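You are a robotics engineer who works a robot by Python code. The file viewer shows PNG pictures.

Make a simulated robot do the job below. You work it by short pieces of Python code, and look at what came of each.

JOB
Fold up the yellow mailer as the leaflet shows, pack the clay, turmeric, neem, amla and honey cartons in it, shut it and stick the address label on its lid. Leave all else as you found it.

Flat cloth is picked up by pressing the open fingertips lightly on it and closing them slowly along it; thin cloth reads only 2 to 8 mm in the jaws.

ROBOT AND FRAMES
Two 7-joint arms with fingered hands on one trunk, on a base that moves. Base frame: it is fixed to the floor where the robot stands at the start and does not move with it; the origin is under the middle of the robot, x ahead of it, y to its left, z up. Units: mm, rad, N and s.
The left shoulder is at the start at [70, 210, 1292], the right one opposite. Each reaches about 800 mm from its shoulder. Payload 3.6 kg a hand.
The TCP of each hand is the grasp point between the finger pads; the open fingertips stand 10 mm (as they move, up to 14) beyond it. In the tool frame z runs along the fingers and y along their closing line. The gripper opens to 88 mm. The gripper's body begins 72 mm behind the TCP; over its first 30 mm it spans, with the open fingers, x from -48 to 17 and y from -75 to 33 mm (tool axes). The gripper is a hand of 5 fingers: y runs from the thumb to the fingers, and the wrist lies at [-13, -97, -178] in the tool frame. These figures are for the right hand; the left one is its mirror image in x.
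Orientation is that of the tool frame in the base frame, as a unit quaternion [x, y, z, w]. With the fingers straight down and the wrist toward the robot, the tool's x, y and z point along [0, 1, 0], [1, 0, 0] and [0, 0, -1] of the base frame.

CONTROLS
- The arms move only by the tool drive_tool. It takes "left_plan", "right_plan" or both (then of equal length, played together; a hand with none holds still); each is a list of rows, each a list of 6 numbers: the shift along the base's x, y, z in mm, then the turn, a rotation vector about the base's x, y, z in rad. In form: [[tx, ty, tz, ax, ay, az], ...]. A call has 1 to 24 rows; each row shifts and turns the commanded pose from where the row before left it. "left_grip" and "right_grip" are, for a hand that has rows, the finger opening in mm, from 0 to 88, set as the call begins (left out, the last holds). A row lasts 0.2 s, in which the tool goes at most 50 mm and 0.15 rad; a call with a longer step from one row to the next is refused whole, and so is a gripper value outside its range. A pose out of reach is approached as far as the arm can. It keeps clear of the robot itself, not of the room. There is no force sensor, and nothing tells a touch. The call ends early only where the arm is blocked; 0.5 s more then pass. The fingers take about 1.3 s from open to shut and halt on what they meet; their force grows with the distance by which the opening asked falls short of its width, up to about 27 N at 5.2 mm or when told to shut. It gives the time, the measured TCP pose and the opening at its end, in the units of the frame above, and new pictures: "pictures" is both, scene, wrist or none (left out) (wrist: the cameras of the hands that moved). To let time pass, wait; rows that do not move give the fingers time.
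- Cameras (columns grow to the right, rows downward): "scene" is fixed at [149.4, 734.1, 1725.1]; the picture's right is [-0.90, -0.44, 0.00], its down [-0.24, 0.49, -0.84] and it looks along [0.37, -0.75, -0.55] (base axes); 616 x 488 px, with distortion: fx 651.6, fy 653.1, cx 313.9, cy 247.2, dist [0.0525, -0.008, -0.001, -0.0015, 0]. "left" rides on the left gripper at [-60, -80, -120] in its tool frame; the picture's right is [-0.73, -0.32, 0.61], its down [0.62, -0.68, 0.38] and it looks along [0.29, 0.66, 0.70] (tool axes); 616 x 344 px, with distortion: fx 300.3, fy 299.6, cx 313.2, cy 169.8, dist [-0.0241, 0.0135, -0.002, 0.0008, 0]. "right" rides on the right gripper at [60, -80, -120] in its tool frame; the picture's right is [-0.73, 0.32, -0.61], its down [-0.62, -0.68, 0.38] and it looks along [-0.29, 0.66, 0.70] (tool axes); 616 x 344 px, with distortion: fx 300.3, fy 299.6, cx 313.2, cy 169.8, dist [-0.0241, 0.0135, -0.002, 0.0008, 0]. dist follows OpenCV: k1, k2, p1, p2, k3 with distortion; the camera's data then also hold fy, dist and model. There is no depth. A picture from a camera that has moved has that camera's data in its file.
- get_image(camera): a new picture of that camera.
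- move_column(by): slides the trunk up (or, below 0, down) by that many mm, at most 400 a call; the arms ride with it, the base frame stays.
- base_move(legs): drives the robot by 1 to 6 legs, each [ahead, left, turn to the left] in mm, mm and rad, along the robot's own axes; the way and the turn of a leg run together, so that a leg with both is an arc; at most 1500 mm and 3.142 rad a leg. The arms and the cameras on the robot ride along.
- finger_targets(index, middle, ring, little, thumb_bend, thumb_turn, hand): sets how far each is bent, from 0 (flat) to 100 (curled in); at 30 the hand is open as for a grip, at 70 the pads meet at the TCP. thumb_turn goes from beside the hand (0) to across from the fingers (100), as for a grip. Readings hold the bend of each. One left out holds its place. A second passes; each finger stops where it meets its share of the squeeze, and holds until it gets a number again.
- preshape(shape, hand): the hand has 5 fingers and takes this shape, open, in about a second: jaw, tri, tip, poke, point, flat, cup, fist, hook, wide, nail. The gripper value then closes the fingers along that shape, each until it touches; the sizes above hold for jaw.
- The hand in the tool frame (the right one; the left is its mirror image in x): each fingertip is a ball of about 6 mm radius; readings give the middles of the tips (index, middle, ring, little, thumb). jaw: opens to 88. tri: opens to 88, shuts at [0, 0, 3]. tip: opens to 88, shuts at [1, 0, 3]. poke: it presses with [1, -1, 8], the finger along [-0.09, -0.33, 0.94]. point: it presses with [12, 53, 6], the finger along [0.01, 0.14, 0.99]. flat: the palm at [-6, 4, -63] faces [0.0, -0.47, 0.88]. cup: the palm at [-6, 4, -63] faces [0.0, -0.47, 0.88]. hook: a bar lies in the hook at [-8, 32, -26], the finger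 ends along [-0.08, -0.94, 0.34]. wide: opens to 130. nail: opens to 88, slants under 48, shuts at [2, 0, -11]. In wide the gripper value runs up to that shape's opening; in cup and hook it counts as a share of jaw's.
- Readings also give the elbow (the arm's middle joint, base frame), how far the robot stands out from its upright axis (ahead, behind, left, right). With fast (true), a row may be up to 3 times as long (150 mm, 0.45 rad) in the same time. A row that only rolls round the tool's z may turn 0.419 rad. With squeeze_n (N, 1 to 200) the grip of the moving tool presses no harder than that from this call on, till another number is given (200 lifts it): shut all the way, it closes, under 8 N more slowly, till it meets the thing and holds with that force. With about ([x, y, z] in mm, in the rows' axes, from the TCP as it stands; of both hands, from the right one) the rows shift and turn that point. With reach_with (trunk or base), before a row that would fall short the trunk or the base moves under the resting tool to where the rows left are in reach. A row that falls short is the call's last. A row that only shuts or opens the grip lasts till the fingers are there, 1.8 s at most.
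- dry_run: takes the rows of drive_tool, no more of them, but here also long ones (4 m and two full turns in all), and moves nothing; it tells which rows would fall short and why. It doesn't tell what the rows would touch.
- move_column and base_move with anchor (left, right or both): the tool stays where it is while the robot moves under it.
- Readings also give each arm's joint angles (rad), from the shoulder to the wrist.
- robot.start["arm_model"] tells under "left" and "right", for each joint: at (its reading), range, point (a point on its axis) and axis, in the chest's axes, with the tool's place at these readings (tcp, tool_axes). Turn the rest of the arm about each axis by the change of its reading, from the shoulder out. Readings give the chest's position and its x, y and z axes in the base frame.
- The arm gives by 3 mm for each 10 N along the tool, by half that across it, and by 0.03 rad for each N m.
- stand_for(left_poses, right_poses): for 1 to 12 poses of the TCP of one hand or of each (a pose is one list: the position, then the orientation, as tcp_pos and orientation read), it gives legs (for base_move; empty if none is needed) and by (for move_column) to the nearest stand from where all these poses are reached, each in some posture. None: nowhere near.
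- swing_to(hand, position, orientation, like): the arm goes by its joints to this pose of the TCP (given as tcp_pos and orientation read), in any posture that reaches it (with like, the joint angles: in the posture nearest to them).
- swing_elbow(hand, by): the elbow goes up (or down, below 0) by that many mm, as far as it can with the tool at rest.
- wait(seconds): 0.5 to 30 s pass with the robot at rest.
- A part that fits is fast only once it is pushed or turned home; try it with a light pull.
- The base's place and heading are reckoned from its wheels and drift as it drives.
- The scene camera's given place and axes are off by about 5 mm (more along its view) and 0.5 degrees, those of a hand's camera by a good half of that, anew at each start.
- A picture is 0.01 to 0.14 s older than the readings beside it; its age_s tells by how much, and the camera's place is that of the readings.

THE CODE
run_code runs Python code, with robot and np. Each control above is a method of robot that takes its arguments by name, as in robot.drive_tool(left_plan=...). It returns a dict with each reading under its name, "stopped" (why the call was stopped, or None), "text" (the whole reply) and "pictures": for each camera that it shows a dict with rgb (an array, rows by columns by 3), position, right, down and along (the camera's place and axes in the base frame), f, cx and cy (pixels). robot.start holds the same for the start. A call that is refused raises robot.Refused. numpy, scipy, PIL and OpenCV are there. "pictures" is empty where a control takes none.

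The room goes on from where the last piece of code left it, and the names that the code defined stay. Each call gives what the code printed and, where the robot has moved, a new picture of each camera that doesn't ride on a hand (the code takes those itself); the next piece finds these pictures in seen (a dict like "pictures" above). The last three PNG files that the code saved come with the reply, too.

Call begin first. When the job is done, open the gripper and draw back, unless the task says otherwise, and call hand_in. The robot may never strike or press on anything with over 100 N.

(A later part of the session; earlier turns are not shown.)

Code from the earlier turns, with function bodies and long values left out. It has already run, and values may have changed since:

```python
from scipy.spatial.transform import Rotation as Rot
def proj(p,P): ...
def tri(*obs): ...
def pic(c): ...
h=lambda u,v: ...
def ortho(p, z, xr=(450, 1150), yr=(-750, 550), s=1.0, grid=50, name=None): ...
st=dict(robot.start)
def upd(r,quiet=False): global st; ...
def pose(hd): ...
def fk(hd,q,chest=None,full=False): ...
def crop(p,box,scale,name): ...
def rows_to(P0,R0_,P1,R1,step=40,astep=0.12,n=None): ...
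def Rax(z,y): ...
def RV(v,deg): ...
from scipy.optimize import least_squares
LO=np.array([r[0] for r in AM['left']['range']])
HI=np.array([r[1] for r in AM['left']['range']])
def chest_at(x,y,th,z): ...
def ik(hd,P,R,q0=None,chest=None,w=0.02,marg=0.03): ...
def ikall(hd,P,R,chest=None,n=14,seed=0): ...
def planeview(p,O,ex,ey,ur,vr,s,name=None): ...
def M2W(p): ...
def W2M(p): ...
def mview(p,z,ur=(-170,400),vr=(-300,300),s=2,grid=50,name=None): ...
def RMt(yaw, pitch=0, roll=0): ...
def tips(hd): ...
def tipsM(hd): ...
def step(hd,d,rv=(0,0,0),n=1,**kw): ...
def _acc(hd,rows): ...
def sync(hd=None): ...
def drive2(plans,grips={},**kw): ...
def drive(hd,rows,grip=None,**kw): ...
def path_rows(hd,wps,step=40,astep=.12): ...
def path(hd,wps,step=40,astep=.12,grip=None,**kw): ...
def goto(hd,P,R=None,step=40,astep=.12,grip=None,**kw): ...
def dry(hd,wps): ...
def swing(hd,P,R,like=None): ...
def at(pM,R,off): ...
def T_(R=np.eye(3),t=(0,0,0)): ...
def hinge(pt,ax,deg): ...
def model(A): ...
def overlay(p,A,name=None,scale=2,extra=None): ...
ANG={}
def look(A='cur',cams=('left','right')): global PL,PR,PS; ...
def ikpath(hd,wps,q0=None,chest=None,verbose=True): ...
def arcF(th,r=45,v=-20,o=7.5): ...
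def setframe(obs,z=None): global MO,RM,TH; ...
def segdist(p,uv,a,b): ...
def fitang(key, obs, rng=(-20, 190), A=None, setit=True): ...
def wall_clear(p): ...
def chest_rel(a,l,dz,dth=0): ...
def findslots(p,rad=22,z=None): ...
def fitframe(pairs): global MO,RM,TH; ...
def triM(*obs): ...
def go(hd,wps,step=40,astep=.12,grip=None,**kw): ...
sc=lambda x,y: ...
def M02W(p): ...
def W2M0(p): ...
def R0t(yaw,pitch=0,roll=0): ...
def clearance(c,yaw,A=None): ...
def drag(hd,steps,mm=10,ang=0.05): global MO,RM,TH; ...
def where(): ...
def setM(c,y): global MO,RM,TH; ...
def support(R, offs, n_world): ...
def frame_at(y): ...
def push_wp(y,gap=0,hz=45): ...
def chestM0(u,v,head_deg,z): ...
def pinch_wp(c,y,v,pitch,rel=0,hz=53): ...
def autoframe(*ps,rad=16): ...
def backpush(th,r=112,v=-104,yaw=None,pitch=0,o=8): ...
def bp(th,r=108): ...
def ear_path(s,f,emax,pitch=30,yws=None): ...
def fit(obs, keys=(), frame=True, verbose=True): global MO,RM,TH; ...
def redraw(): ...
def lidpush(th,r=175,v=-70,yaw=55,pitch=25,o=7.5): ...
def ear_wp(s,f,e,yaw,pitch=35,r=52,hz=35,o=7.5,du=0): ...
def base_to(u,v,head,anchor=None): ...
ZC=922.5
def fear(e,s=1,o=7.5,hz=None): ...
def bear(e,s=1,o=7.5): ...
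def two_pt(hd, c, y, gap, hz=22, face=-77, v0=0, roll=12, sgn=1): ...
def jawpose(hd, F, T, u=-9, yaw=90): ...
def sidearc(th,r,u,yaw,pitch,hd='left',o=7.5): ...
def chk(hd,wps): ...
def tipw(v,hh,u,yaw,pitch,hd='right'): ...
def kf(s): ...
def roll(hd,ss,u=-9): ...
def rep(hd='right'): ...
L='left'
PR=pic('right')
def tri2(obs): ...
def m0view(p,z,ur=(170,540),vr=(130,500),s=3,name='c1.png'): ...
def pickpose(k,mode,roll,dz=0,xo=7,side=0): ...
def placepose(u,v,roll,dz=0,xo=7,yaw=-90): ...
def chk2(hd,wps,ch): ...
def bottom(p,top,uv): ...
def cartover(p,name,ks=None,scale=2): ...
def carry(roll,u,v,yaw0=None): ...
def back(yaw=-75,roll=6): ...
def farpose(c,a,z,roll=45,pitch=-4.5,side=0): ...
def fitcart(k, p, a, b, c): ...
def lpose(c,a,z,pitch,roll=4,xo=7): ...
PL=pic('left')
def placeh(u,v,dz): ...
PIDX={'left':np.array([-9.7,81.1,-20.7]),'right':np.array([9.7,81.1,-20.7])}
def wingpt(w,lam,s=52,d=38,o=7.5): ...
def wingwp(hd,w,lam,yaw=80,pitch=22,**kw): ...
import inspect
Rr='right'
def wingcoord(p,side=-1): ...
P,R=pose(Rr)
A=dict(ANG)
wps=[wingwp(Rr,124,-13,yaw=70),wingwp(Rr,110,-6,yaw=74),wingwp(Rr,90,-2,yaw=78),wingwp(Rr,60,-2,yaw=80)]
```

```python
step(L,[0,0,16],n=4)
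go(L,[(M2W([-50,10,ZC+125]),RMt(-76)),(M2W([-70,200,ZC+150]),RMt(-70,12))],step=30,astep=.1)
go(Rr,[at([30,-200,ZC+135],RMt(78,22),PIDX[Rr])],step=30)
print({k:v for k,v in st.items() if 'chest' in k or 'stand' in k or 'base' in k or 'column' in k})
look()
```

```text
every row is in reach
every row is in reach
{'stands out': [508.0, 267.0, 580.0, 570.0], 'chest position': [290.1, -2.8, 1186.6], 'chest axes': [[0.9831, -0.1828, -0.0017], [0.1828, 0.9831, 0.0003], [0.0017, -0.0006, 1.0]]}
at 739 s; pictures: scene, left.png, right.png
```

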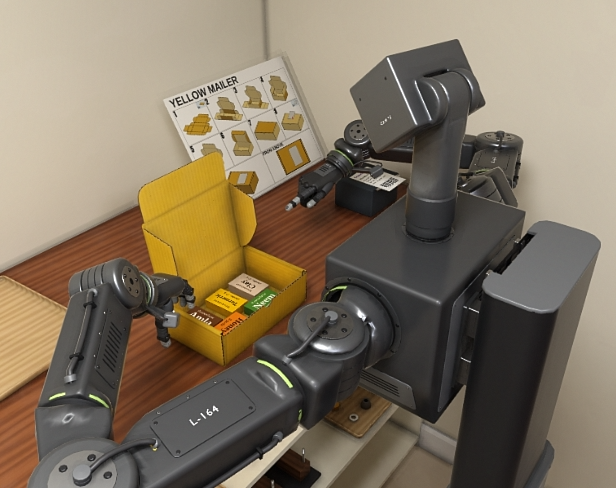

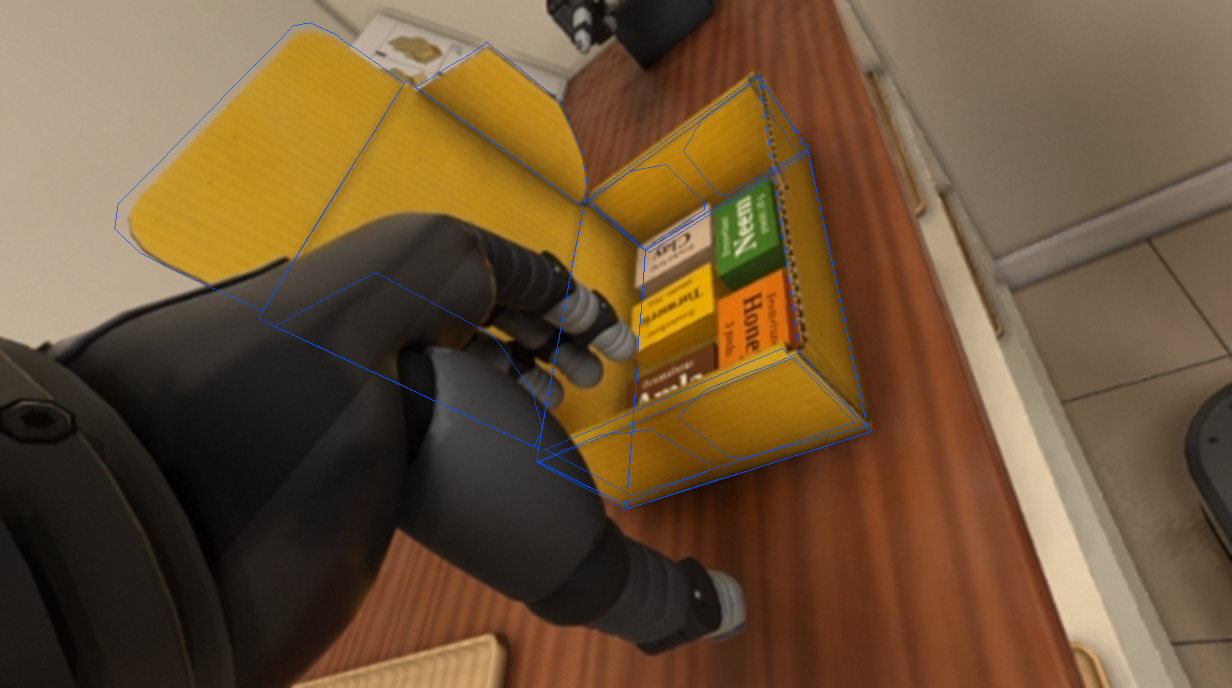

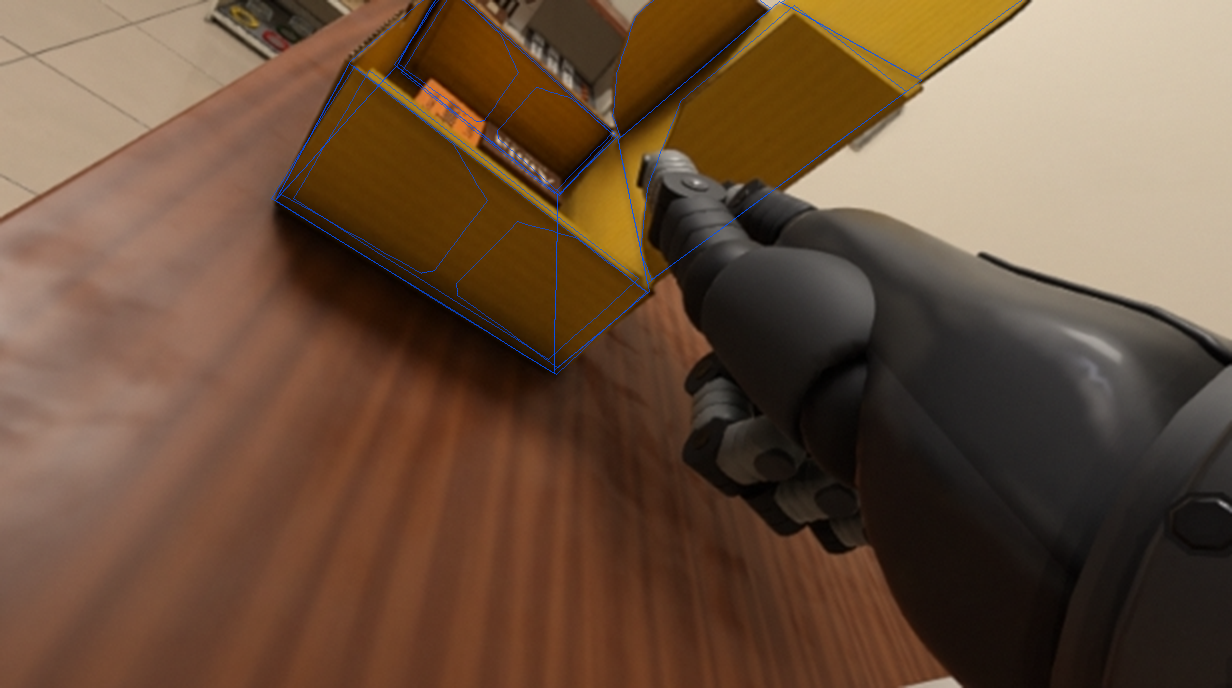

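```python
LL=151.
def tuckpt(lam,T,sp=49,o=0):
    l=np.radians(lam);a=np.radians(lam+T)
    return np.array([80-LL*np.sin(l)-sp*np.sin(a)+o*np.cos(a),0,ZC+71+LL*np.cos(l)+sp*np.cos(a)+o*np.sin(a)])
def tuckwp(lam,T,pitch,v=-20,sp=49):
    p=tuckpt(lam,T,sp);p[1]=v
    return at(p,RMt(0,pitch),[0,0,3])
tw=[tuckwp(*a) for a in[(-5,0,0),(-5,8,20),(-6,20,33),(-7,40,48),(-8,65,62),(-8,90,76),(-8,100,82)]]
cw=[(M2W([50,-20,ZC+205]),RMt(0,0)),(M2W([-20,-20,ZC+180]),RMt(0,12)),(M2W([-58,-20,ZC+118]),RMt(0,25)),(M2W([-95,-20,ZC+60]),RMt(0,25))]
for z in (1290,1380):
    print(z);chk2(Rr,tw+cw,chestM0(-411,72,-4,z))
    chk2(L,[two_pt(L,(22,28.5),-5,0,hz=55,face=79)],chestM0(-411,72,-4,z))
```

```text
1290
[ 1.91  0.47 -1.72  1.83  1.23 -1.38  1.43] 0.0 0.0 elb0 [ -96. -273. 1384.] wr0 [  20.   -4. 1374.] d 410
[ 2.01  0.48 -1.9   2.1   0.84 -1.38  1.8 ] 0.0 0.0 elb0 [-106. -274. 1405.] wr0 [ -43.    1. 1330.] d 348
[ 2.23  0.32 -2.21  2.23  0.64 -1.38  2.2 ] 0.0 0.0 elb0 [-117. -231. 1460.] wr0 [ -76.    4. 1290.] d 317
[ 2.5  -0.16 -2.54  2.29  0.64 -1.38  2.8 ] 6.4 0.053 elb0 [-156.  -90. 1517.] wr0 [-105.   14. 1248.] d 299
[ 2.6  -0.37 -2.54  2.31  0.78 -1.38  2.97] 27.1 0.236 elb0 [-186.  -25. 1518.] wr0 [-123.   33. 1238.] d 296
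[ 2.6  -0.37 -2.54  2.31  0.77 -1.38  2.96] 47.0 0.474 elb0 [-186.  -25. 1519.] wr0 [-124.   32. 1239.] d 296
[ 2.6  -0.37 -2.54  2.3   0.77 -1.38  2.96] 56.3 0.576 elb0 [-185.  -25. 1518.] wr0 [-122.   34. 1238.] d 298
[ 2.45  0.11 -2.48  2.05  1.34 -0.69  1.96] 0.0 0.0 elb0 [-146. -169. 1513.] wr0 [ -28.    0. 1305.] d 359
[ 2.38  0.06 -2.38  2.39  0.9  -1.1   2.53] 0.0 0.0 elb0 [-131. -155. 1499.] wr0 [-132.    9. 1256.] d 273
[ 2.24 -0.32 -2.48  2.44  0.76 -1.38  2.97] 7.0 0.07 elb0 [-112.  -44. 1450.] wr0 [-187.   20. 1175.] d 261
[ 2.07 -0.37 -2.53  2.38  0.75 -1.38  2.97] 18.1 0.182 elb0 [ -93.  -31. 1403.] wr0 [-198.   27. 1136.] d 278
[ 1.34  0.31 -1.65  1.13  2.07 -1.01 -0.86] 0.0 0.0 elb0 [ -32.  323. 1219.] wr0 [ 163.  116. 1150.] d 537
1380
[ 1.66  0.48 -1.7   1.87  0.97 -1.38  1.5 ] 0.0 0.0 elb0 [ -83. -277. 1402.] wr0 [  20.   -4. 1374.] d 402
[ 1.84  0.43 -2.03  2.1   0.6  -1.38  1.94] 0.0 0.0 elb0 [ -84. -264. 1445.] wr0 [ -43.    1. 1330.] d 349
[ 2.14  0.08 -2.47  2.18  0.5  -1.38  2.54] 0.0 0.0 elb0 [ -89. -166. 1528.] wr0 [ -76.    4. 1290.] d 329
[ 2.22 -0.07 -2.54  2.18  0.54 -1.38  2.69] 20.1 0.203 elb0 [-100. -119. 1547.] wr0 [ -84.   15. 1287.] d 328
[ 2.37 -0.37 -2.54  2.19  0.81 -1.38  2.88] 47.7 0.394 elb0 [-138.  -28. 1565.] wr0 [-113.   52. 1284.] d 326
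[ 2.36 -0.37 -2.54  2.18  0.8  -1.38  2.88] 66.2 0.633 elb0 [-137.  -28. 1563.] wr0 [-112.   53. 1283.] d 328
[ 2.35 -0.37 -2.54  2.17  0.79 -1.38  2.87] 75.0 0.734 elb0 [-135.  -28. 1561.] wr0 [-110.   55. 1282.] d 331
[ 2.2   0.05 -2.54  2.02  1.   -0.75  2.25] 0.0 0.0 elb0 [ -97. -156. 1543.] wr0 [ -28.    0. 1305.] d 367
[ 2.07 -0.04 -2.5   2.3   0.67 -1.24  2.69] 0.0 0.0 elb0 [ -78. -129. 1508.] wr0 [-132.    9. 1256.] d 298
[ 1.98 -0.36 -2.54  2.24  0.8  -1.38  2.92] 27.8 0.177 elb0 [ -83.  -34. 1471.] wr0 [-177.   47. 1206.] d 314
[ 1.65 -0.05 -2.54  2.15  0.48 -1.38  2.66] 30.8 0.322 elb0 [ -50. -128. 1381.] wr0 [-165.   20. 1156.] d 337
[ 1.17  0.2  -1.64  0.87  2.07 -0.98 -1.07] 0.0 0.0 elb0 [ -46.  291. 1258.] wr0 [ 163.  116. 1150.] d 567
at 739 s; pictures: none, as the robot has not moved
```

```python
print(LO.round(2),HI.round(2))
def ikc(hd,P,R,q0,ch,wc=0.05):
    mid=(LO+HI)/2;hw=(HI-LO)/2
    def f(q):
        p,r=fk(hd,q,ch); return np.r_[(p-P)/20,Rot.from_matrix(r@R.T).as_rotvec()*10,wc*((q-mid)/hw)**3*3,0.03*(q-q0)]
    s=least_squares(f,np.clip(q0,LO+.02,HI-.02),bounds=(LO+.01,HI-.01),max_nfev=40)
    e=f(s.x);return s.x,np.linalg.norm(e[:3])*20+np.linalg.norm(e[3:6])*20
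def evalpath(hd,wps,ch,q0):
    q=np.array(q0,float);Q=[];E=[]
    for P,R in wps:
        q,e=ikc(hd,P,R,q,ch);Q.append(q);E.append(e)
    Q=np.array(Q);m=np.minimum(Q-LO,HI-Q).min()
    return Q,max(E),m
tw=[tuckwp(*a) for a in[(-5,0,18),(-6,20,33),(-7,40,48),(-8,65,62),(-8,100,80)]]
q0=[1.0,1.17,-0.8,1.8,1.77,-1.2,-0.5]
import time;t0=time.time()
for u in (-411,-480,-540):
  for v in (72,150):
    for z in (1200,1300,1400):
        ch=chestM0(u,v,-4,z)
        Q,e,m=evalpath(Rr,tw,ch,q0);Q2,e2,m2=evalpath(Rr,cw,ch,q0)
        print(u,v,z,'tuck',round(e,1),round(m,2),'close',round(e2,1),round(m2,2),Q[0].round(1),Q[-1].round(1))
print(time.time()-t0)
```

```text
[-1.15 -0.4  -2.57  0.03 -2.86 -1.41 -3.  ] [2.97 2.57 2.57 2.51 2.86 1.41 3.  ]
-411 72 1200 tuck 107.2 0.01 close 29.6 0.01 [ 2.4  0.4 -2.   2.   1.2 -1.2  1.7] [ 2.8 -0.4 -2.6  2.4  0.7 -1.4  3. ]
-411 72 1300 tuck 162.1 0.01 close 52.5 0.01 [ 2.2  0.4 -2.1  2.1  0.9 -1.2  1.9] [ 2.6 -0.4 -2.6  2.3  0.8 -1.4  3. ]
-411 72 1400 tuck 217.3 0.01 close 90.9 0.01 [ 1.9  0.4 -2.1  2.   0.6 -1.3  2. ] [ 2.3 -0.4 -2.6  2.1  0.8 -1.4  2.9]
-411 150 1200 tuck 50.6 0.01 close 84.0 0.01 [ 2.3  0.7 -2.   2.1  1.1 -1.2  1.5] [ 0.3  0.5 -0.7  2.4 -1.1 -0.9  1.2]
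-411 150 1300 tuck 30.1 0.01 close 56.8 0.01 [ 2.1  0.7 -2.   2.2  0.8 -1.2  1.7] [ 0.   0.4 -0.7  2.2 -1.6 -0.8  1.6]
-411 150 1400 tuck 0.6 0.01 close 0.4 0.01 [ 1.7  0.7 -1.9  2.1  0.5 -1.3  1.7] [-0.   0.4 -0.7  1.9 -1.9 -0.9  2. ]
-480 72 1200 tuck 113.7 0.01 close 0.4 0.01 [ 2.2  0.4 -2.   1.7  1.2 -1.1  1.5] [ 2.4  0.1 -2.6  2.1  0.2 -1.4  2.6]
-480 72 1300 tuck 66.2 0.01 close 35.5 0.01 [ 2.   0.4 -2.   1.8  0.9 -1.2  1.7] [ 0.4  0.3 -0.9  1.9 -1.5 -0.9  1.6]
-480 72 1400 tuck 0.2 0.01 close 51.4 0.01 [ 1.7  0.4 -1.9  1.8  0.6 -1.2  1.7] [ 0.2  0.2 -0.9  1.6 -1.9 -1.   2. ]
-480 150 1200 tuck 0.3 0.04 close 26.2 0.01 [ 2.1  0.6 -1.9  1.8  1.1 -1.1  1.3] [ 0.3  0.3 -0.6  2.2 -1.1 -0.8  1.2]
-480 150 1300 tuck 0.9 0.01 close 43.7 0.01 [ 1.9  0.7 -1.9  1.9  0.8 -1.2  1.5] [ 0.2  0.4 -0.7  2.  -1.5 -0.8  1.7]
-480 150 1400 tuck 0.1 0.12 close 0.2 0.09 [ 1.5  0.7 -1.7  1.9  0.5 -1.2  1.5] [ 0.2  0.4 -0.8  1.6 -1.8 -0.9  2.1]
-540 72 1200 tuck 3.4 0.01 close 0.2 0.02 [ 2.1  0.3 -1.9  1.4  1.1 -1.1  1.3] [ 0.7  0.3 -1.   1.8 -1.1 -1.   1.4]
-540 72 1300 tuck 0.2 0.02 close 9.9 0.01 [ 1.8  0.3 -1.8  1.5  0.9 -1.1  1.4] [ 0.5  0.2 -0.8  1.6 -1.5 -0.9  1.7]
-540 72 1400 tuck 0.1 0.15 close 16.0 0.01 [ 1.5  0.3 -1.7  1.5  0.6 -1.1  1.5] [ 0.4  0.2 -0.9  1.3 -1.8 -1.   2.1]
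-540 150 1200 tuck 0.1 0.16 close 0.4 0.01 [ 2.   0.5 -1.8  1.5  1.1 -1.1  1.2] [ 0.5  0.4 -0.6  1.9 -1.1 -0.7  1.3]
-540 150 1300 tuck 0.2 0.17 close 0.4 0.01 [ 1.8  0.6 -1.7  1.6  0.8 -1.1  1.3] [ 0.4  0.4 -0.7  1.7 -1.5 -0.8  1.8]
-540 150 1400 tuck 0.1 0.27 close 0.1 0.19 [ 1.4  0.6 -1.6  1.6  0.5 -1.1  1.3] [ 0.4  0.3 -0.9  1.4 -1.8 -0.9  2.1]
18.343170642852783
at 739 s; pictures: none, as the robot has not moved
```

```python
tw=[tuckwp(*a,v=-40) for a in[(-5,0,26),(-7,20,38),(-7,40,50),(-8,65,63),(-8,100,78)]]
qd=[0.5,0.3,-0.8,1.6,1.44,0.9,-1.24]
def cwy(y,v=-40):return [(M2W([50,v,ZC+205]),RMt(y,0)),(M2W([-20,v,ZC+180]),RMt(y,5)),(M2W([-40,v,ZC+105]),RMt(y,18)),(M2W([-85,v,ZC+65]),RMt(y,18))]
qL=np.array(st['left_joint angles'])
for (u,v,hd_,z) in[(-411,72,-4,1290),(-411,72,-4,1380),(-440,110,-20,1300),(-440,110,-20,1400),(-480,110,-20,1300),(-480,110,-20,1400),(-500,150,-4,1400),(-520,110,-4,1400),(-440,60,-20,1300)]:
    ch=chestM0(u,v,hd_,z)
    Q,e,m=evalpath(Rr,tw,ch,qd);s=f'{u,v,hd_,z} tuck {e:.1f} {m:.2f} {Q[0].round(1)} {Q[-1].round(1)}'
    for y in(0,25,45):
        Q2,e2,m2=evalpath(Rr,cwy(y),ch,[1.5,0.7,-1.5,1.9,1.3,-1.1,0.5]);s+=f' | y{y} {e2:.1f} {m2:.2f}'
    Q3,e3,m3=evalpath(L,[two_pt(L,(22,28.5),-5,0,hz=55,face=79)],ch,qL);s+=f' | L {e3:.1f} {m3:.2f}'
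    print(s)
```

```text
(-411, 72, -4, 1290) tuck 46.1 0.01 [ 0.4 -0.4 -0.4  2.2  2.6  1.4 -3. ] [ 0.   0.2 -0.7  2.2  1.6  0.8 -1.7] | y0 24.1 0.01 | y25 4.0 0.01 | y45 0.1 0.04 | L 0.1 0.36
(-411, 72, -4, 1380) tuck 0.4 0.01 [ 0.3 -0.2 -0.4  2.1  2.7  1.4 -2.9] [-0.1  0.2 -0.7  1.9  1.2  0.8 -1.3] | y0 59.1 0.01 | y25 0.1 0.18 | y45 0.1 0.24 | L 0.1 0.37
(-440, 110, -20, 1300) tuck 13.9 0.01 [ 0.6 -0.4 -0.4  1.9  2.8  1.4 -3. ] [ 0.3  0.2 -0.9  1.9  1.7  0.7 -1.6] | y0 0.5 0.01 | y25 0.1 0.24 | y45 0.0 0.33 | L 0.0 0.42
(-440, 110, -20, 1400) tuck 0.4 0.01 [ 0.4 -0.2 -0.5  1.8  2.9  1.2 -2.9] [ 0.2  0.2 -1.   1.6  1.3  0.8 -1.1] | y0 0.3 0.07 | y25 0.0 0.43 | y45 0.0 0.57 | L 0.0 0.45
(-480, 110, -20, 1300) tuck 3.8 0.01 [ 0.7 -0.4 -0.4  1.7  2.9  1.4 -2.9] [ 0.4  0.2 -1.   1.7  1.7  0.7 -1.5] | y0 0.3 0.01 | y25 0.1 0.37 | y45 0.0 0.47 | L 0.1 0.33
(-480, 110, -20, 1400) tuck 0.4 0.01 [ 0.5 -0.3 -0.5  1.6  2.9  1.1 -2.9] [ 0.4  0.1 -1.   1.4  1.3  0.8 -1.1] | y0 0.2 0.16 | y25 0.0 0.47 | y45 0.0 0.57 | L 0.2 0.32
(-500, 150, -4, 1400) tuck 13.0 0.01 [ 0.4 -0.1 -0.1  1.8  2.9  1.2 -3. ] [ 0.2  0.3 -0.6  1.6  1.3  0.7 -1. ] | y0 0.2 0.17 | y25 0.0 0.49 | y45 0.0 0.58 | L 77.8 0.16
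(-520, 110, -4, 1400) tuck 0.4 0.01 [ 0.5 -0.2 -0.2  1.7  2.9  1.2 -2.9] [ 0.2  0.2 -0.7  1.5  1.3  0.8 -1.1] | y0 0.2 0.13 | y25 0.0 0.46 | y45 0.0 0.57 | L 81.9 0.16
(-440, 60, -20, 1300) tuck 16.7 0.01 [ 0.6 -0.4 -0.6  1.8  2.8  1.4 -2.9] [ 0.3  0.1 -1.   1.8  1.6  0.8 -1.6] | y0 0.4 0.01 | y25 0.1 0.24 | y45 0.0 0.34 | L 0.0 0.41
at 739 s; pictures: none, as the robot has not moved
```

```python
qd=[0.6,0.2,-0.8,1.7,-0.3,-1.2,0.6]
for (u,v,hd_,z) in[(-440,110,-20,1400),(-470,120,-20,1400),(-470,120,-15,1400),(-470,120,-15,1450)]:
    ch=chestM0(u,v,hd_,z)
    Q,e,m=evalpath(Rr,tw,ch,qd);print((u,v,hd_,z),round(e,1),round(m,2));print(Q.round(2))
    print([W2M(fk(Rr,q,ch,True)[2][3]).round() for q in Q[[0,-1]]])
    Q2,e2,m2=evalpath(Rr,cwy(25),ch,[1.5,0.7,-1.5,1.9,1.3,-1.1,0.5]);print(Q2.round(2),round(e2,1),[round(wall_clear(fk(Rr,q,ch,True)[2][3])) for q in Q2])
    Q3,e3,m3=evalpath(L,[two_pt(L,(22,28.5),-5,0,hz=55,face=79)],ch,qL);print(Q3.round(2),round(e3,1))
print(robot.start['text'][:1500])
```

```text
(-440, 110, -20, 1400) 0.2 0.1
[[ 1.02  0.27 -1.24  1.81  0.1  -1.31  1.12]
 [ 0.66  0.2  -1.01  1.89 -0.3  -1.17  0.94]
 [ 0.38  0.15 -0.89  1.92 -0.66 -0.9   0.93]
 [ 0.3   0.2  -0.94  1.84 -1.16 -0.74  1.36]
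 [ 0.33  0.23 -1.08  1.59 -1.77 -0.88  1.99]]
[array([-215., -299., 1252.]), array([-359., -249., 1117.])]
[[ 1.42  0.36 -1.69  1.68  0.95 -0.93  0.83]
 [ 1.31  0.5  -1.72  2.    0.6  -0.99  1.09]
 [ 0.65  0.57 -1.35  1.98  0.06 -0.85  0.89]
 [ 0.32  0.56 -1.17  2.   -0.07 -0.79  0.74]] 0.0 [350, 316, 323, 341]
[[ 1.01  0.46 -1.36  0.97  1.87 -0.97 -0.98]] 0.0
(-470, 120, -20, 1400) 0.1 0.19
[[ 1.02  0.23 -1.19  1.68  0.12 -1.23  1.06]
 [ 0.77  0.22 -1.06  1.77 -0.24 -1.11  1.02]
 [ 0.5   0.17 -0.92  1.81 -0.62 -0.88  1.01]
 [ 0.39  0.19 -0.95  1.74 -1.13 -0.73  1.42]
 [ 0.42  0.2  -1.1   1.48 -1.74 -0.88  2.05]]
[array([-241., -282., 1252.]), array([-364., -242., 1127.])]
[[ 1.4   0.32 -1.64  1.54  1.01 -0.9   0.7 ]
 [ 1.28  0.48 -1.66  1.88  0.67 -0.94  0.97]
 [ 0.7   0.54 -1.33  1.88  0.14 -0.79  0.85]
 [ 0.41  0.54 -1.18  1.92  0.01 -0.75  0.73]] 0.0 [368, 328, 334, 348]
[[ 1.05  0.31 -1.32  0.66  1.92 -1.06 -1.14]] 0.1
(-470, 120, -15, 1400) 0.1 0.14
[[ 1.01  0.35 -1.18  1.77  0.12 -1.27  1.1 ]
 [ 0.7   0.29 -0.97  1.86 -0.26 -1.15  0.98]
 [ 0.4   0.2  -0.8   1.89 -0.63 -0.88  0.95]
 [ 0.31  0.24 -0.85  1.81 -1.14 -0.72  1.38]
 [ 0.34  0.27 -1.    1.56 -1.76 -0.88  2.02]]
[array([-227., -292., 1254.]), array([-362., -245., 1121.])]
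[[ 1.4   0.45 -1.65  1.63  0.98 -0.92  0.77]
 [ 1.28  0.6  -1.66  1.96  0.63 -0.96  1.02]
 [ 0.66  0.64 -1.3   1.95  0.09 -0.81  0.92]
 [ 0.35  0.62 -1.13  1.98 -0.05 -0.76  0.8 ]] 0.0 [358, 322, 326, 339]
[[ 1.09  0.05 -1.23  0.29  1.86 -1.15 -1.31]] 1.5
(-470, 120, -15, 1450) 0.1 0.25
[[ 0.63  0.17 -0.83  1.71 -0.13 -1.16  0.77]
 [ 0.47  0.17 -0.79  1.77 -0.41 -0.96  0.84]
 [ 0.35  0.21 -0.83  1.78 -0.78 -0.78  1.11]
 [ 0.3   0.24 -0.9   1.67 -1.35 -0.72  1.63]
 [ 0.35  0.23 -1.05  1.36 -1.87 -0.97  2.21]]
[array([-278., -233., 1216.]), array([-358., -234., 1170.])]
[[ 1.25  0.43 -1.59  1.57  0.86 -0.89  0.73]
 [ 1.07  0.58 -1.56  1.88  0.51 -0.94  0.94]
 [ 0.51  0.57 -1.22  1.8   0.01 -0.69  0.85]
 [ 0.26  0.56 -1.09  1.81 -0.13 -0.62  0.79]] 0.0 [365, 330, 346, 359]
[[ 1.04  0.01 -1.38  0.2   2.04 -1.03 -1.42]] 24.0
t: 0.0
left_tcp_pos: [563.8, -79.2, 1190.3]
left_orientation: [0.707, 0.707, 0.0, -0.002]
left_grip_width: 87.7
left_shape: jaw
left_bend: [30.0, 30.0, 30.0, 30.0, 30.0, 97.0]
left_fingertips: [[-4.5, 48.9, 1.7], [9.6, 49.8, 3.1], [22.8, 49.7, 0.1], [35.5, 47.5, -15.8], [0.5, -49.7, 1.0]]
left_joint angles: [1.829, 0.101, -1.653, 1.449, 1.197, -1.412, 1.395]
left_elbow: [369.4, 214.5, 1370.2]
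right_tcp_pos: [307.4, -478.3, 1201.1]
right_orientation: [0.707, 0.707, 0.0, -0.002]
right_grip_width: 87.7
right_shape: jaw
right_bend: [30.0, 30.0, 30.0, 30.0, 30.0, 97.0]
right_fingertips: [[5.7, 49.1, 2.2], [-8.6, 49.5, 3.6], [-23.1, 50.3, 0.5], [-36.0, 48.5, -15.7], [-0.7, -49.7, 0.5]]
right_joint angles: [-1.155, 1.045, 1.66, 2.199, 1.599, -1.412, 0.106]
right_elbow: [-47.9, -489.3, 1242.8]
trunk travel left (down, up): [-828.0, 112.0]
robot x, y, heading: [-2.7, 1.0, 0.0]
stands out: [627.0, 267.0, 274.0, 559.0]
chest position: [2.2, -2.8, 1292.5]
chest axes: [[1.0, 0.0, -0.0019], [0.0, 1.0, 0.0018], [0.0019, -0.0018, 1.0]]
at 739 s; pictures: none, as the robot has not moved
```

```python
r=upd(robot.move_column(by=205));sync();print(r['stopped'],st['chest position'],st['trunk travel left (down, up)'])
upd(robot.preshape(shape='jaw',hand=Rr))
r=base_to(-455,115,-20);print(r['stopped'])
print(W2M(pose(L)[0]).round(),W2M(pose(Rr)[0]).round(),st['right_joint angles'],st['left_joint angles'])
look()
```

```text
None [291.7, -2.4, 1390.7] [-927.0, 13.0]
stand M0 [-454.  116.] -20.4 wall 197
None
[ -78.  128. 1276.] [-113. -347. 1212.] [0.962, 1.361, -1.016, 1.737, 2.407, -1.077, -1.274] [1.745, 1.496, -1.597, 2.339, 2.056, -0.883, -0.506]
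at 746 s; pictures: scene, left.png, right.png
```

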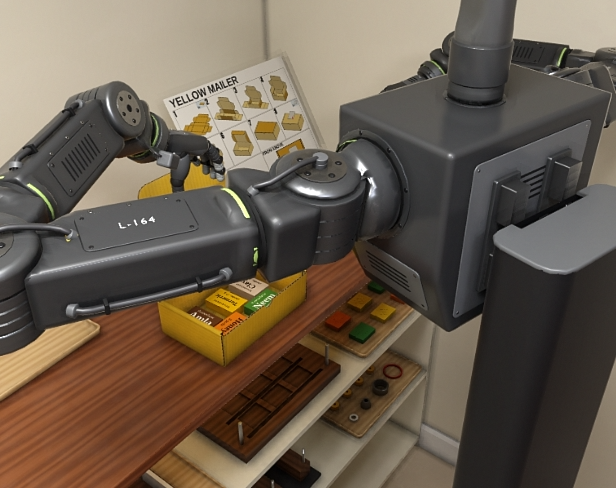

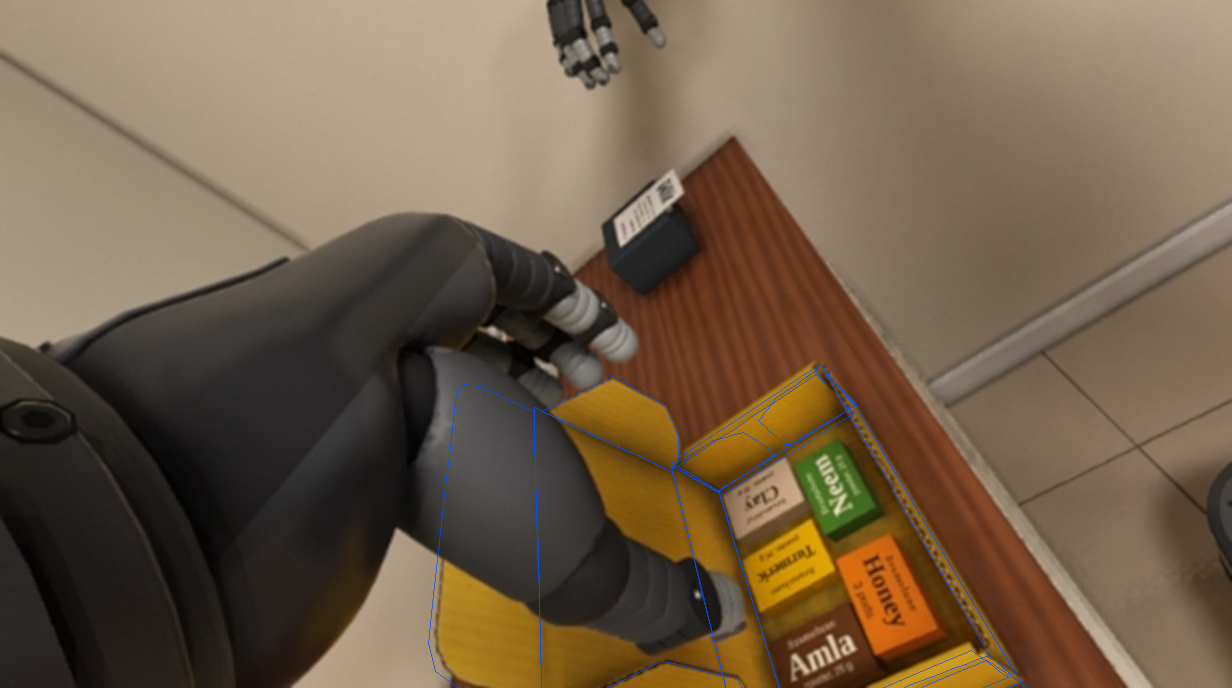

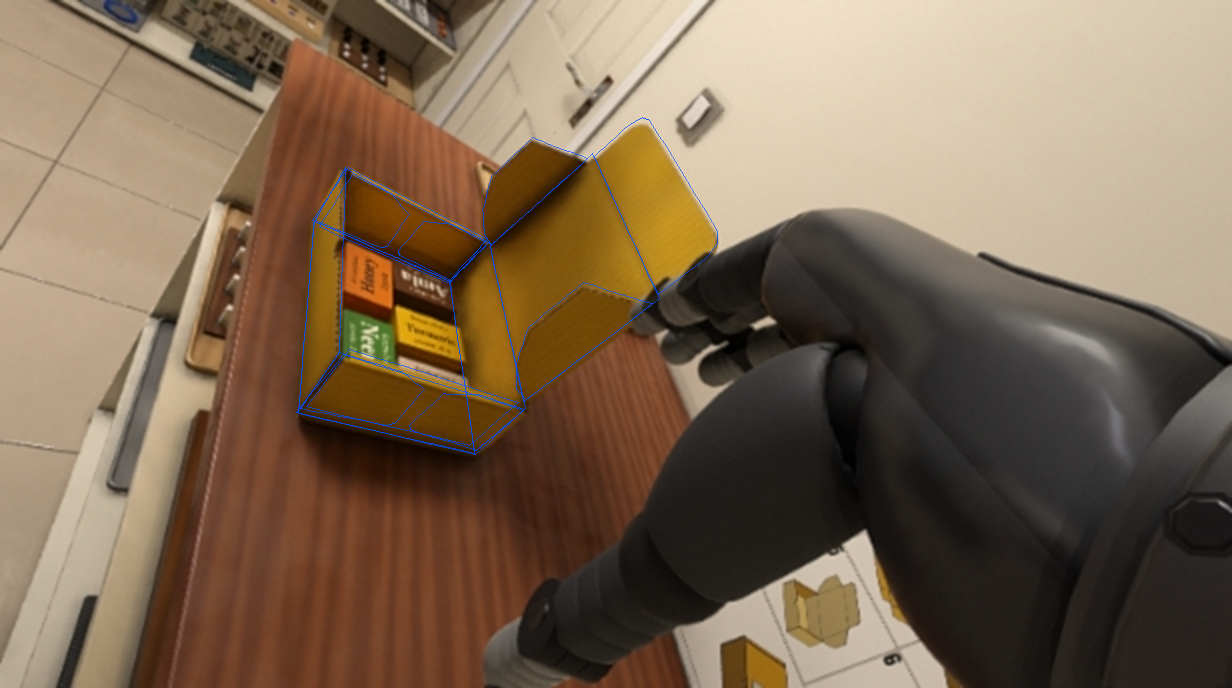

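```python
wl=[(M2W([-20,240,ZC+300]),RMt(-85,15)),(M2W([120,240,ZC+190]),RMt(-95,22))]
chk(L,wl);dry(L,wl)
wr=[(M2W([-100,-250,ZC+330]),RMt(45,15)),(M2W([-30,-100,ZC+340]),RMt(15,22)),(M2W([55,-40,ZC+330]),RMt(0,26))]
chk(Rr,wr+tw);dry(Rr,wr+tw)
```

```text
[ 1.67  1.65 -1.73  2.    2.33 -0.99 -1.13] 0.0 0.0 elb [-273.  526. 1386.] wr [ -20.  380. 1369.] wall 1208 1062
[ 1.27  1.05 -1.6   1.01  2.68 -1.29 -1.79] 0.0 0.0 elb [-129.  428. 1335.] wr [ 146.  395. 1241.] wall 1110 1078
every row is in reach
[ 1.11  1.32 -1.02  2.16  1.79 -0.84 -0.33] 0.0 0.0 elb [-452. -481. 1359.] wr [-190. -358. 1399.] wall 199 324
[ 1.02  0.64 -0.98  2.32  0.57 -1.37  0.86] 0.0 0.0 elb [-290. -393. 1267.] wr [-178. -153. 1391.] wall 288 529
[ 1.47  0.35 -1.53  1.96  0.4  -1.38  1.43] 0.0 0.0 elb [-205. -330. 1362.] wr [-110.  -53. 1370.] wall 352 629
[ 1.38  0.3  -1.6   1.76  0.29 -1.22  1.44] 0.0 0.0 elb [-200. -313. 1333.] wr [ -69.  -53. 1313.] wall 368 629
[ 1.3   0.33 -1.65  1.85 -0.05 -1.26  1.59] 0.0 0.0 elb [-211. -321. 1309.] wr [-100.  -53. 1274.] wall 360 629
[ 1.22  0.35 -1.74  1.89 -0.39 -1.33  1.72] 0.0 0.0 elb [-222. -324. 1284.] wr [-129.  -53. 1226.] wall 357 629
[ 1.1   0.34 -1.8   1.82 -0.77 -1.38  1.85] 0.0 0.0 elb [-236. -318. 1250.] wr [-145.  -53. 1165.] wall 363 629
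[ 0.88  0.3  -1.74  1.58 -1.25 -1.38  2.03] 0.0 0.0 elb [-266. -296. 1194.] wr [-145.  -53. 1084.] wall 386 629
every row is in reach
at 749 s; pictures: scene
```

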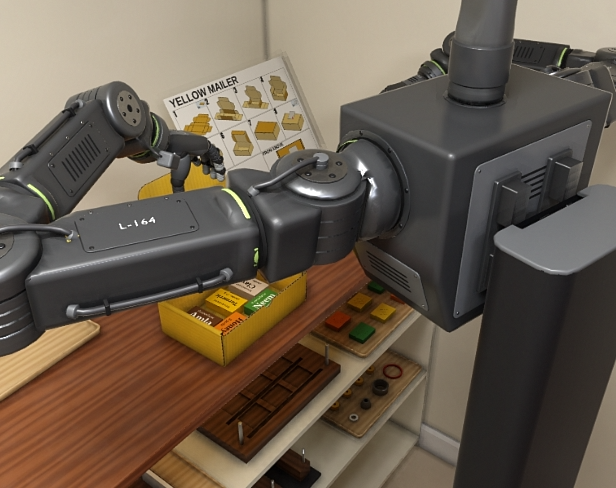

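```python
wl=[(M2W([-20,240,ZC+300]),RMt(-85,15)),(M2W([100,240,ZC+170]),RMt(-90,18))]
go(L,wl,step=40,astep=.12)
go(Rr,wr,step=35,astep=.1,grip=60)
print(st['right_joint angles'],W2M(st['right_elbow']).round());rep(Rr)
look()
```

```text
every row is in reach
every row is in reach
right off cmd by (M) [-0.5  4.8  0.9] 0.007
[1.471, 0.344, -1.531, 1.972, 0.4, -1.405, 1.431] [-207. -330. 1361.]
60.7 idx [ 88.1 -30.  343.7] mid [ 88.3 -44.4 343.5] th [ 22.3 -34.8 312.5] off [-0.5  4.8  0.9]
at 757 s; pictures: scene, left.png, right.png
```

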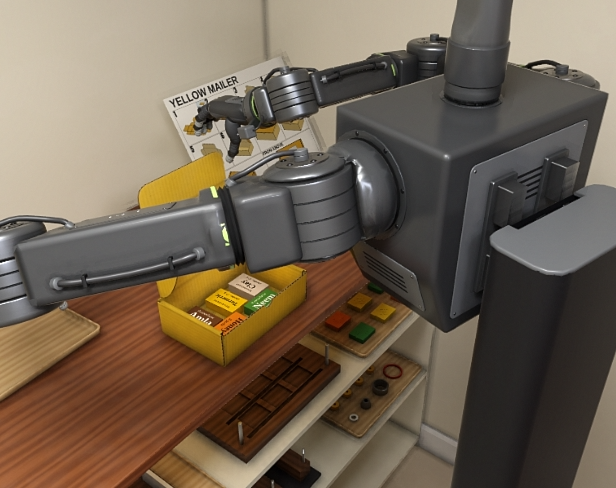

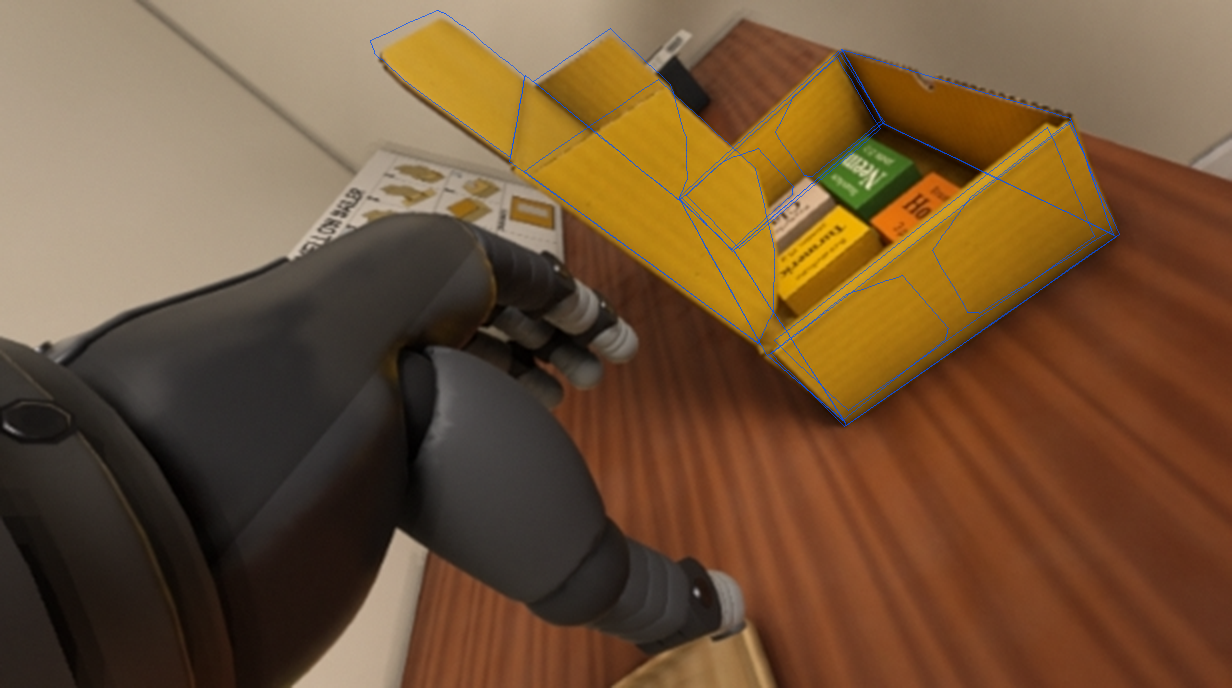

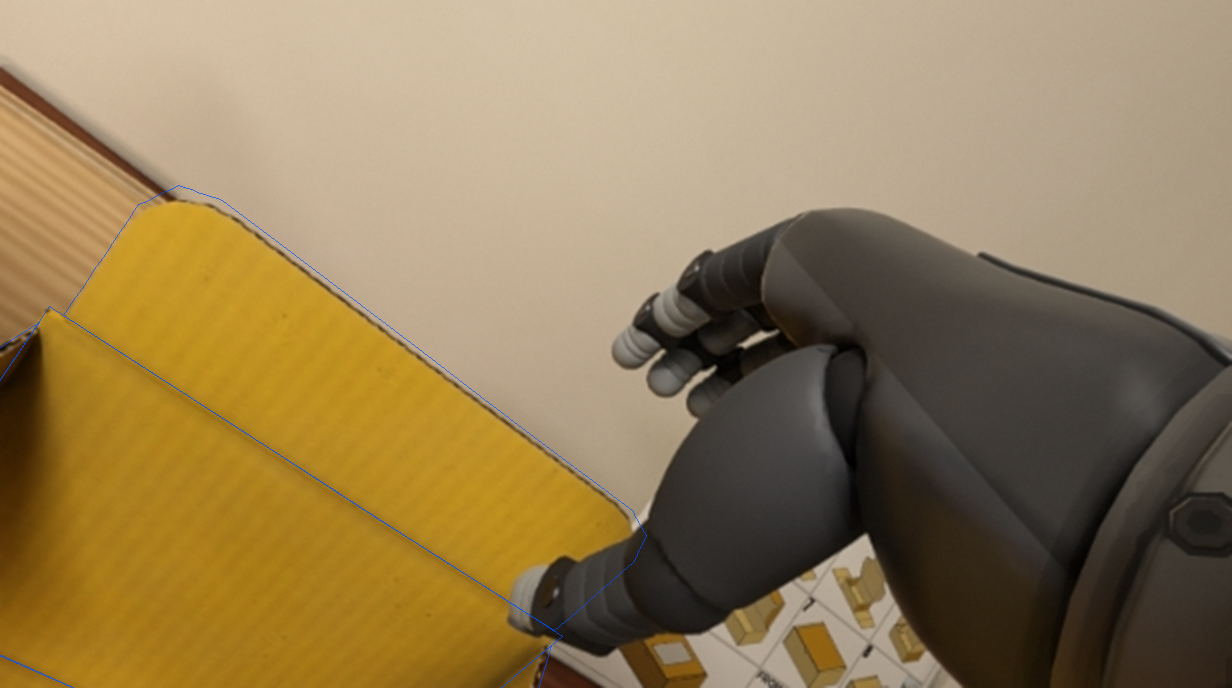

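```python
src=inspect.getsource(model).replace("(348,-103.5),(361,-98),(366,-86),(366,86),(361,98),(348,103.5)","(344,-103.5),(357,-98),(362,-86),(362,86),(357,98),(344,103.5)")
exec(src)
ANG.update(L=-4.5,T=0,WR=94)
obs=[(PL,(514,167),('L',3)),(PL,(384,62),('T',5)),(PL,(450,120),('T',7,0)),(PR,(400,343),('T',4,5)),(PR,(600,490),('T',4,5)),(PR,(49,310),('L',3))]
fit(obs,['L','T'],False)
lam0=ANG['L']+ANG['B']-90;print(lam0,model(ANG)['T'][4:6].round(1),tuckpt(-5,0,62))
go(Rr,[(M2W([95,-42,ZC+322]),RMt(0,26)),tuckwp(-6,0,26,v=-42,sp=46)],step=15,astep=.1)
rep(Rr);look(cams=('left','right'))
```

```text
res [3.  3.8 0.2 0.3 0.6 1.3] {'L': -4.1, 'T': -3.5}
centre M0 [22.  28.5] yaw -5.0
-7.099999999999994 [[ 110.9  -86.  1205.2]
 [ 110.9   86.  1205.2]] [  98.564    0.    1205.689]
every row is in reach
60.7 idx [130.8 -34.7 283.4] mid [131.  -49.1 283.2] th [ 65.1 -39.4 252. ] off [-2.   2.1  0.9]
at 760 s; pictures: scene, left.png, right.png
```

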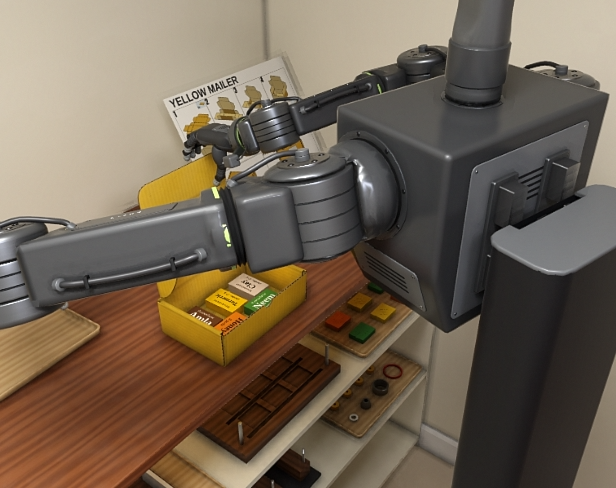

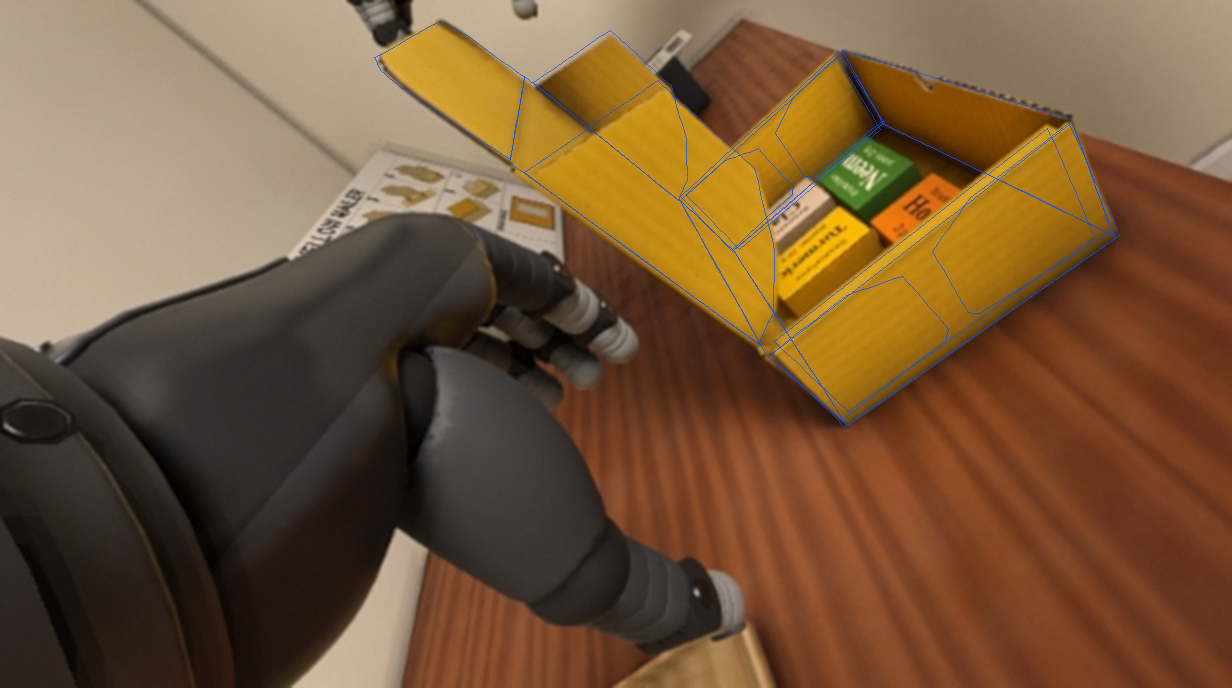

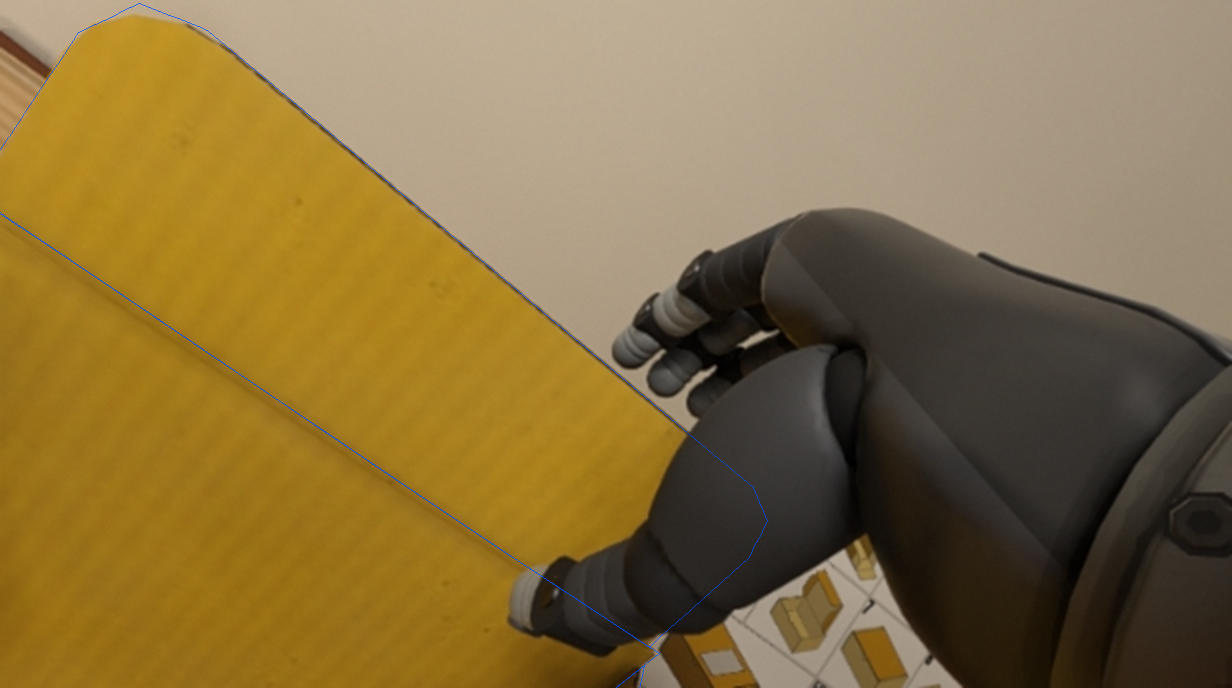

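```python
go(Rr,[tuckwp(-8,0,24,v=-42,sp=43)],step=8,astep=.1)
step(Rr,[0,0,0],n=2,grip=25,squeeze_n=200)
rep(Rr)
step(Rr,[0,0,0],n=3,grip=0)
rep(Rr);look(cams=('left','right'))
```

```text
every row is in reach
right off cmd by (M) [-3.4  2.1  1.3] 0.005
right off cmd by (M) [-3.5  1.9  1.6] 0.005
24.9 idx [120.8 -35.1 271.7] mid [120.3 -49.8 272.4] th [ 85.6 -40.4 258.5] off [-3.5  1.9  1.6]
1.0 idx [105.4 -34.3 266.4] mid [105.3 -51.4 264.8] th [ 96.2 -39.8 262.5] off [-3.5  1.7  0.9]
at 764 s; pictures: scene, left.png, right.png
```

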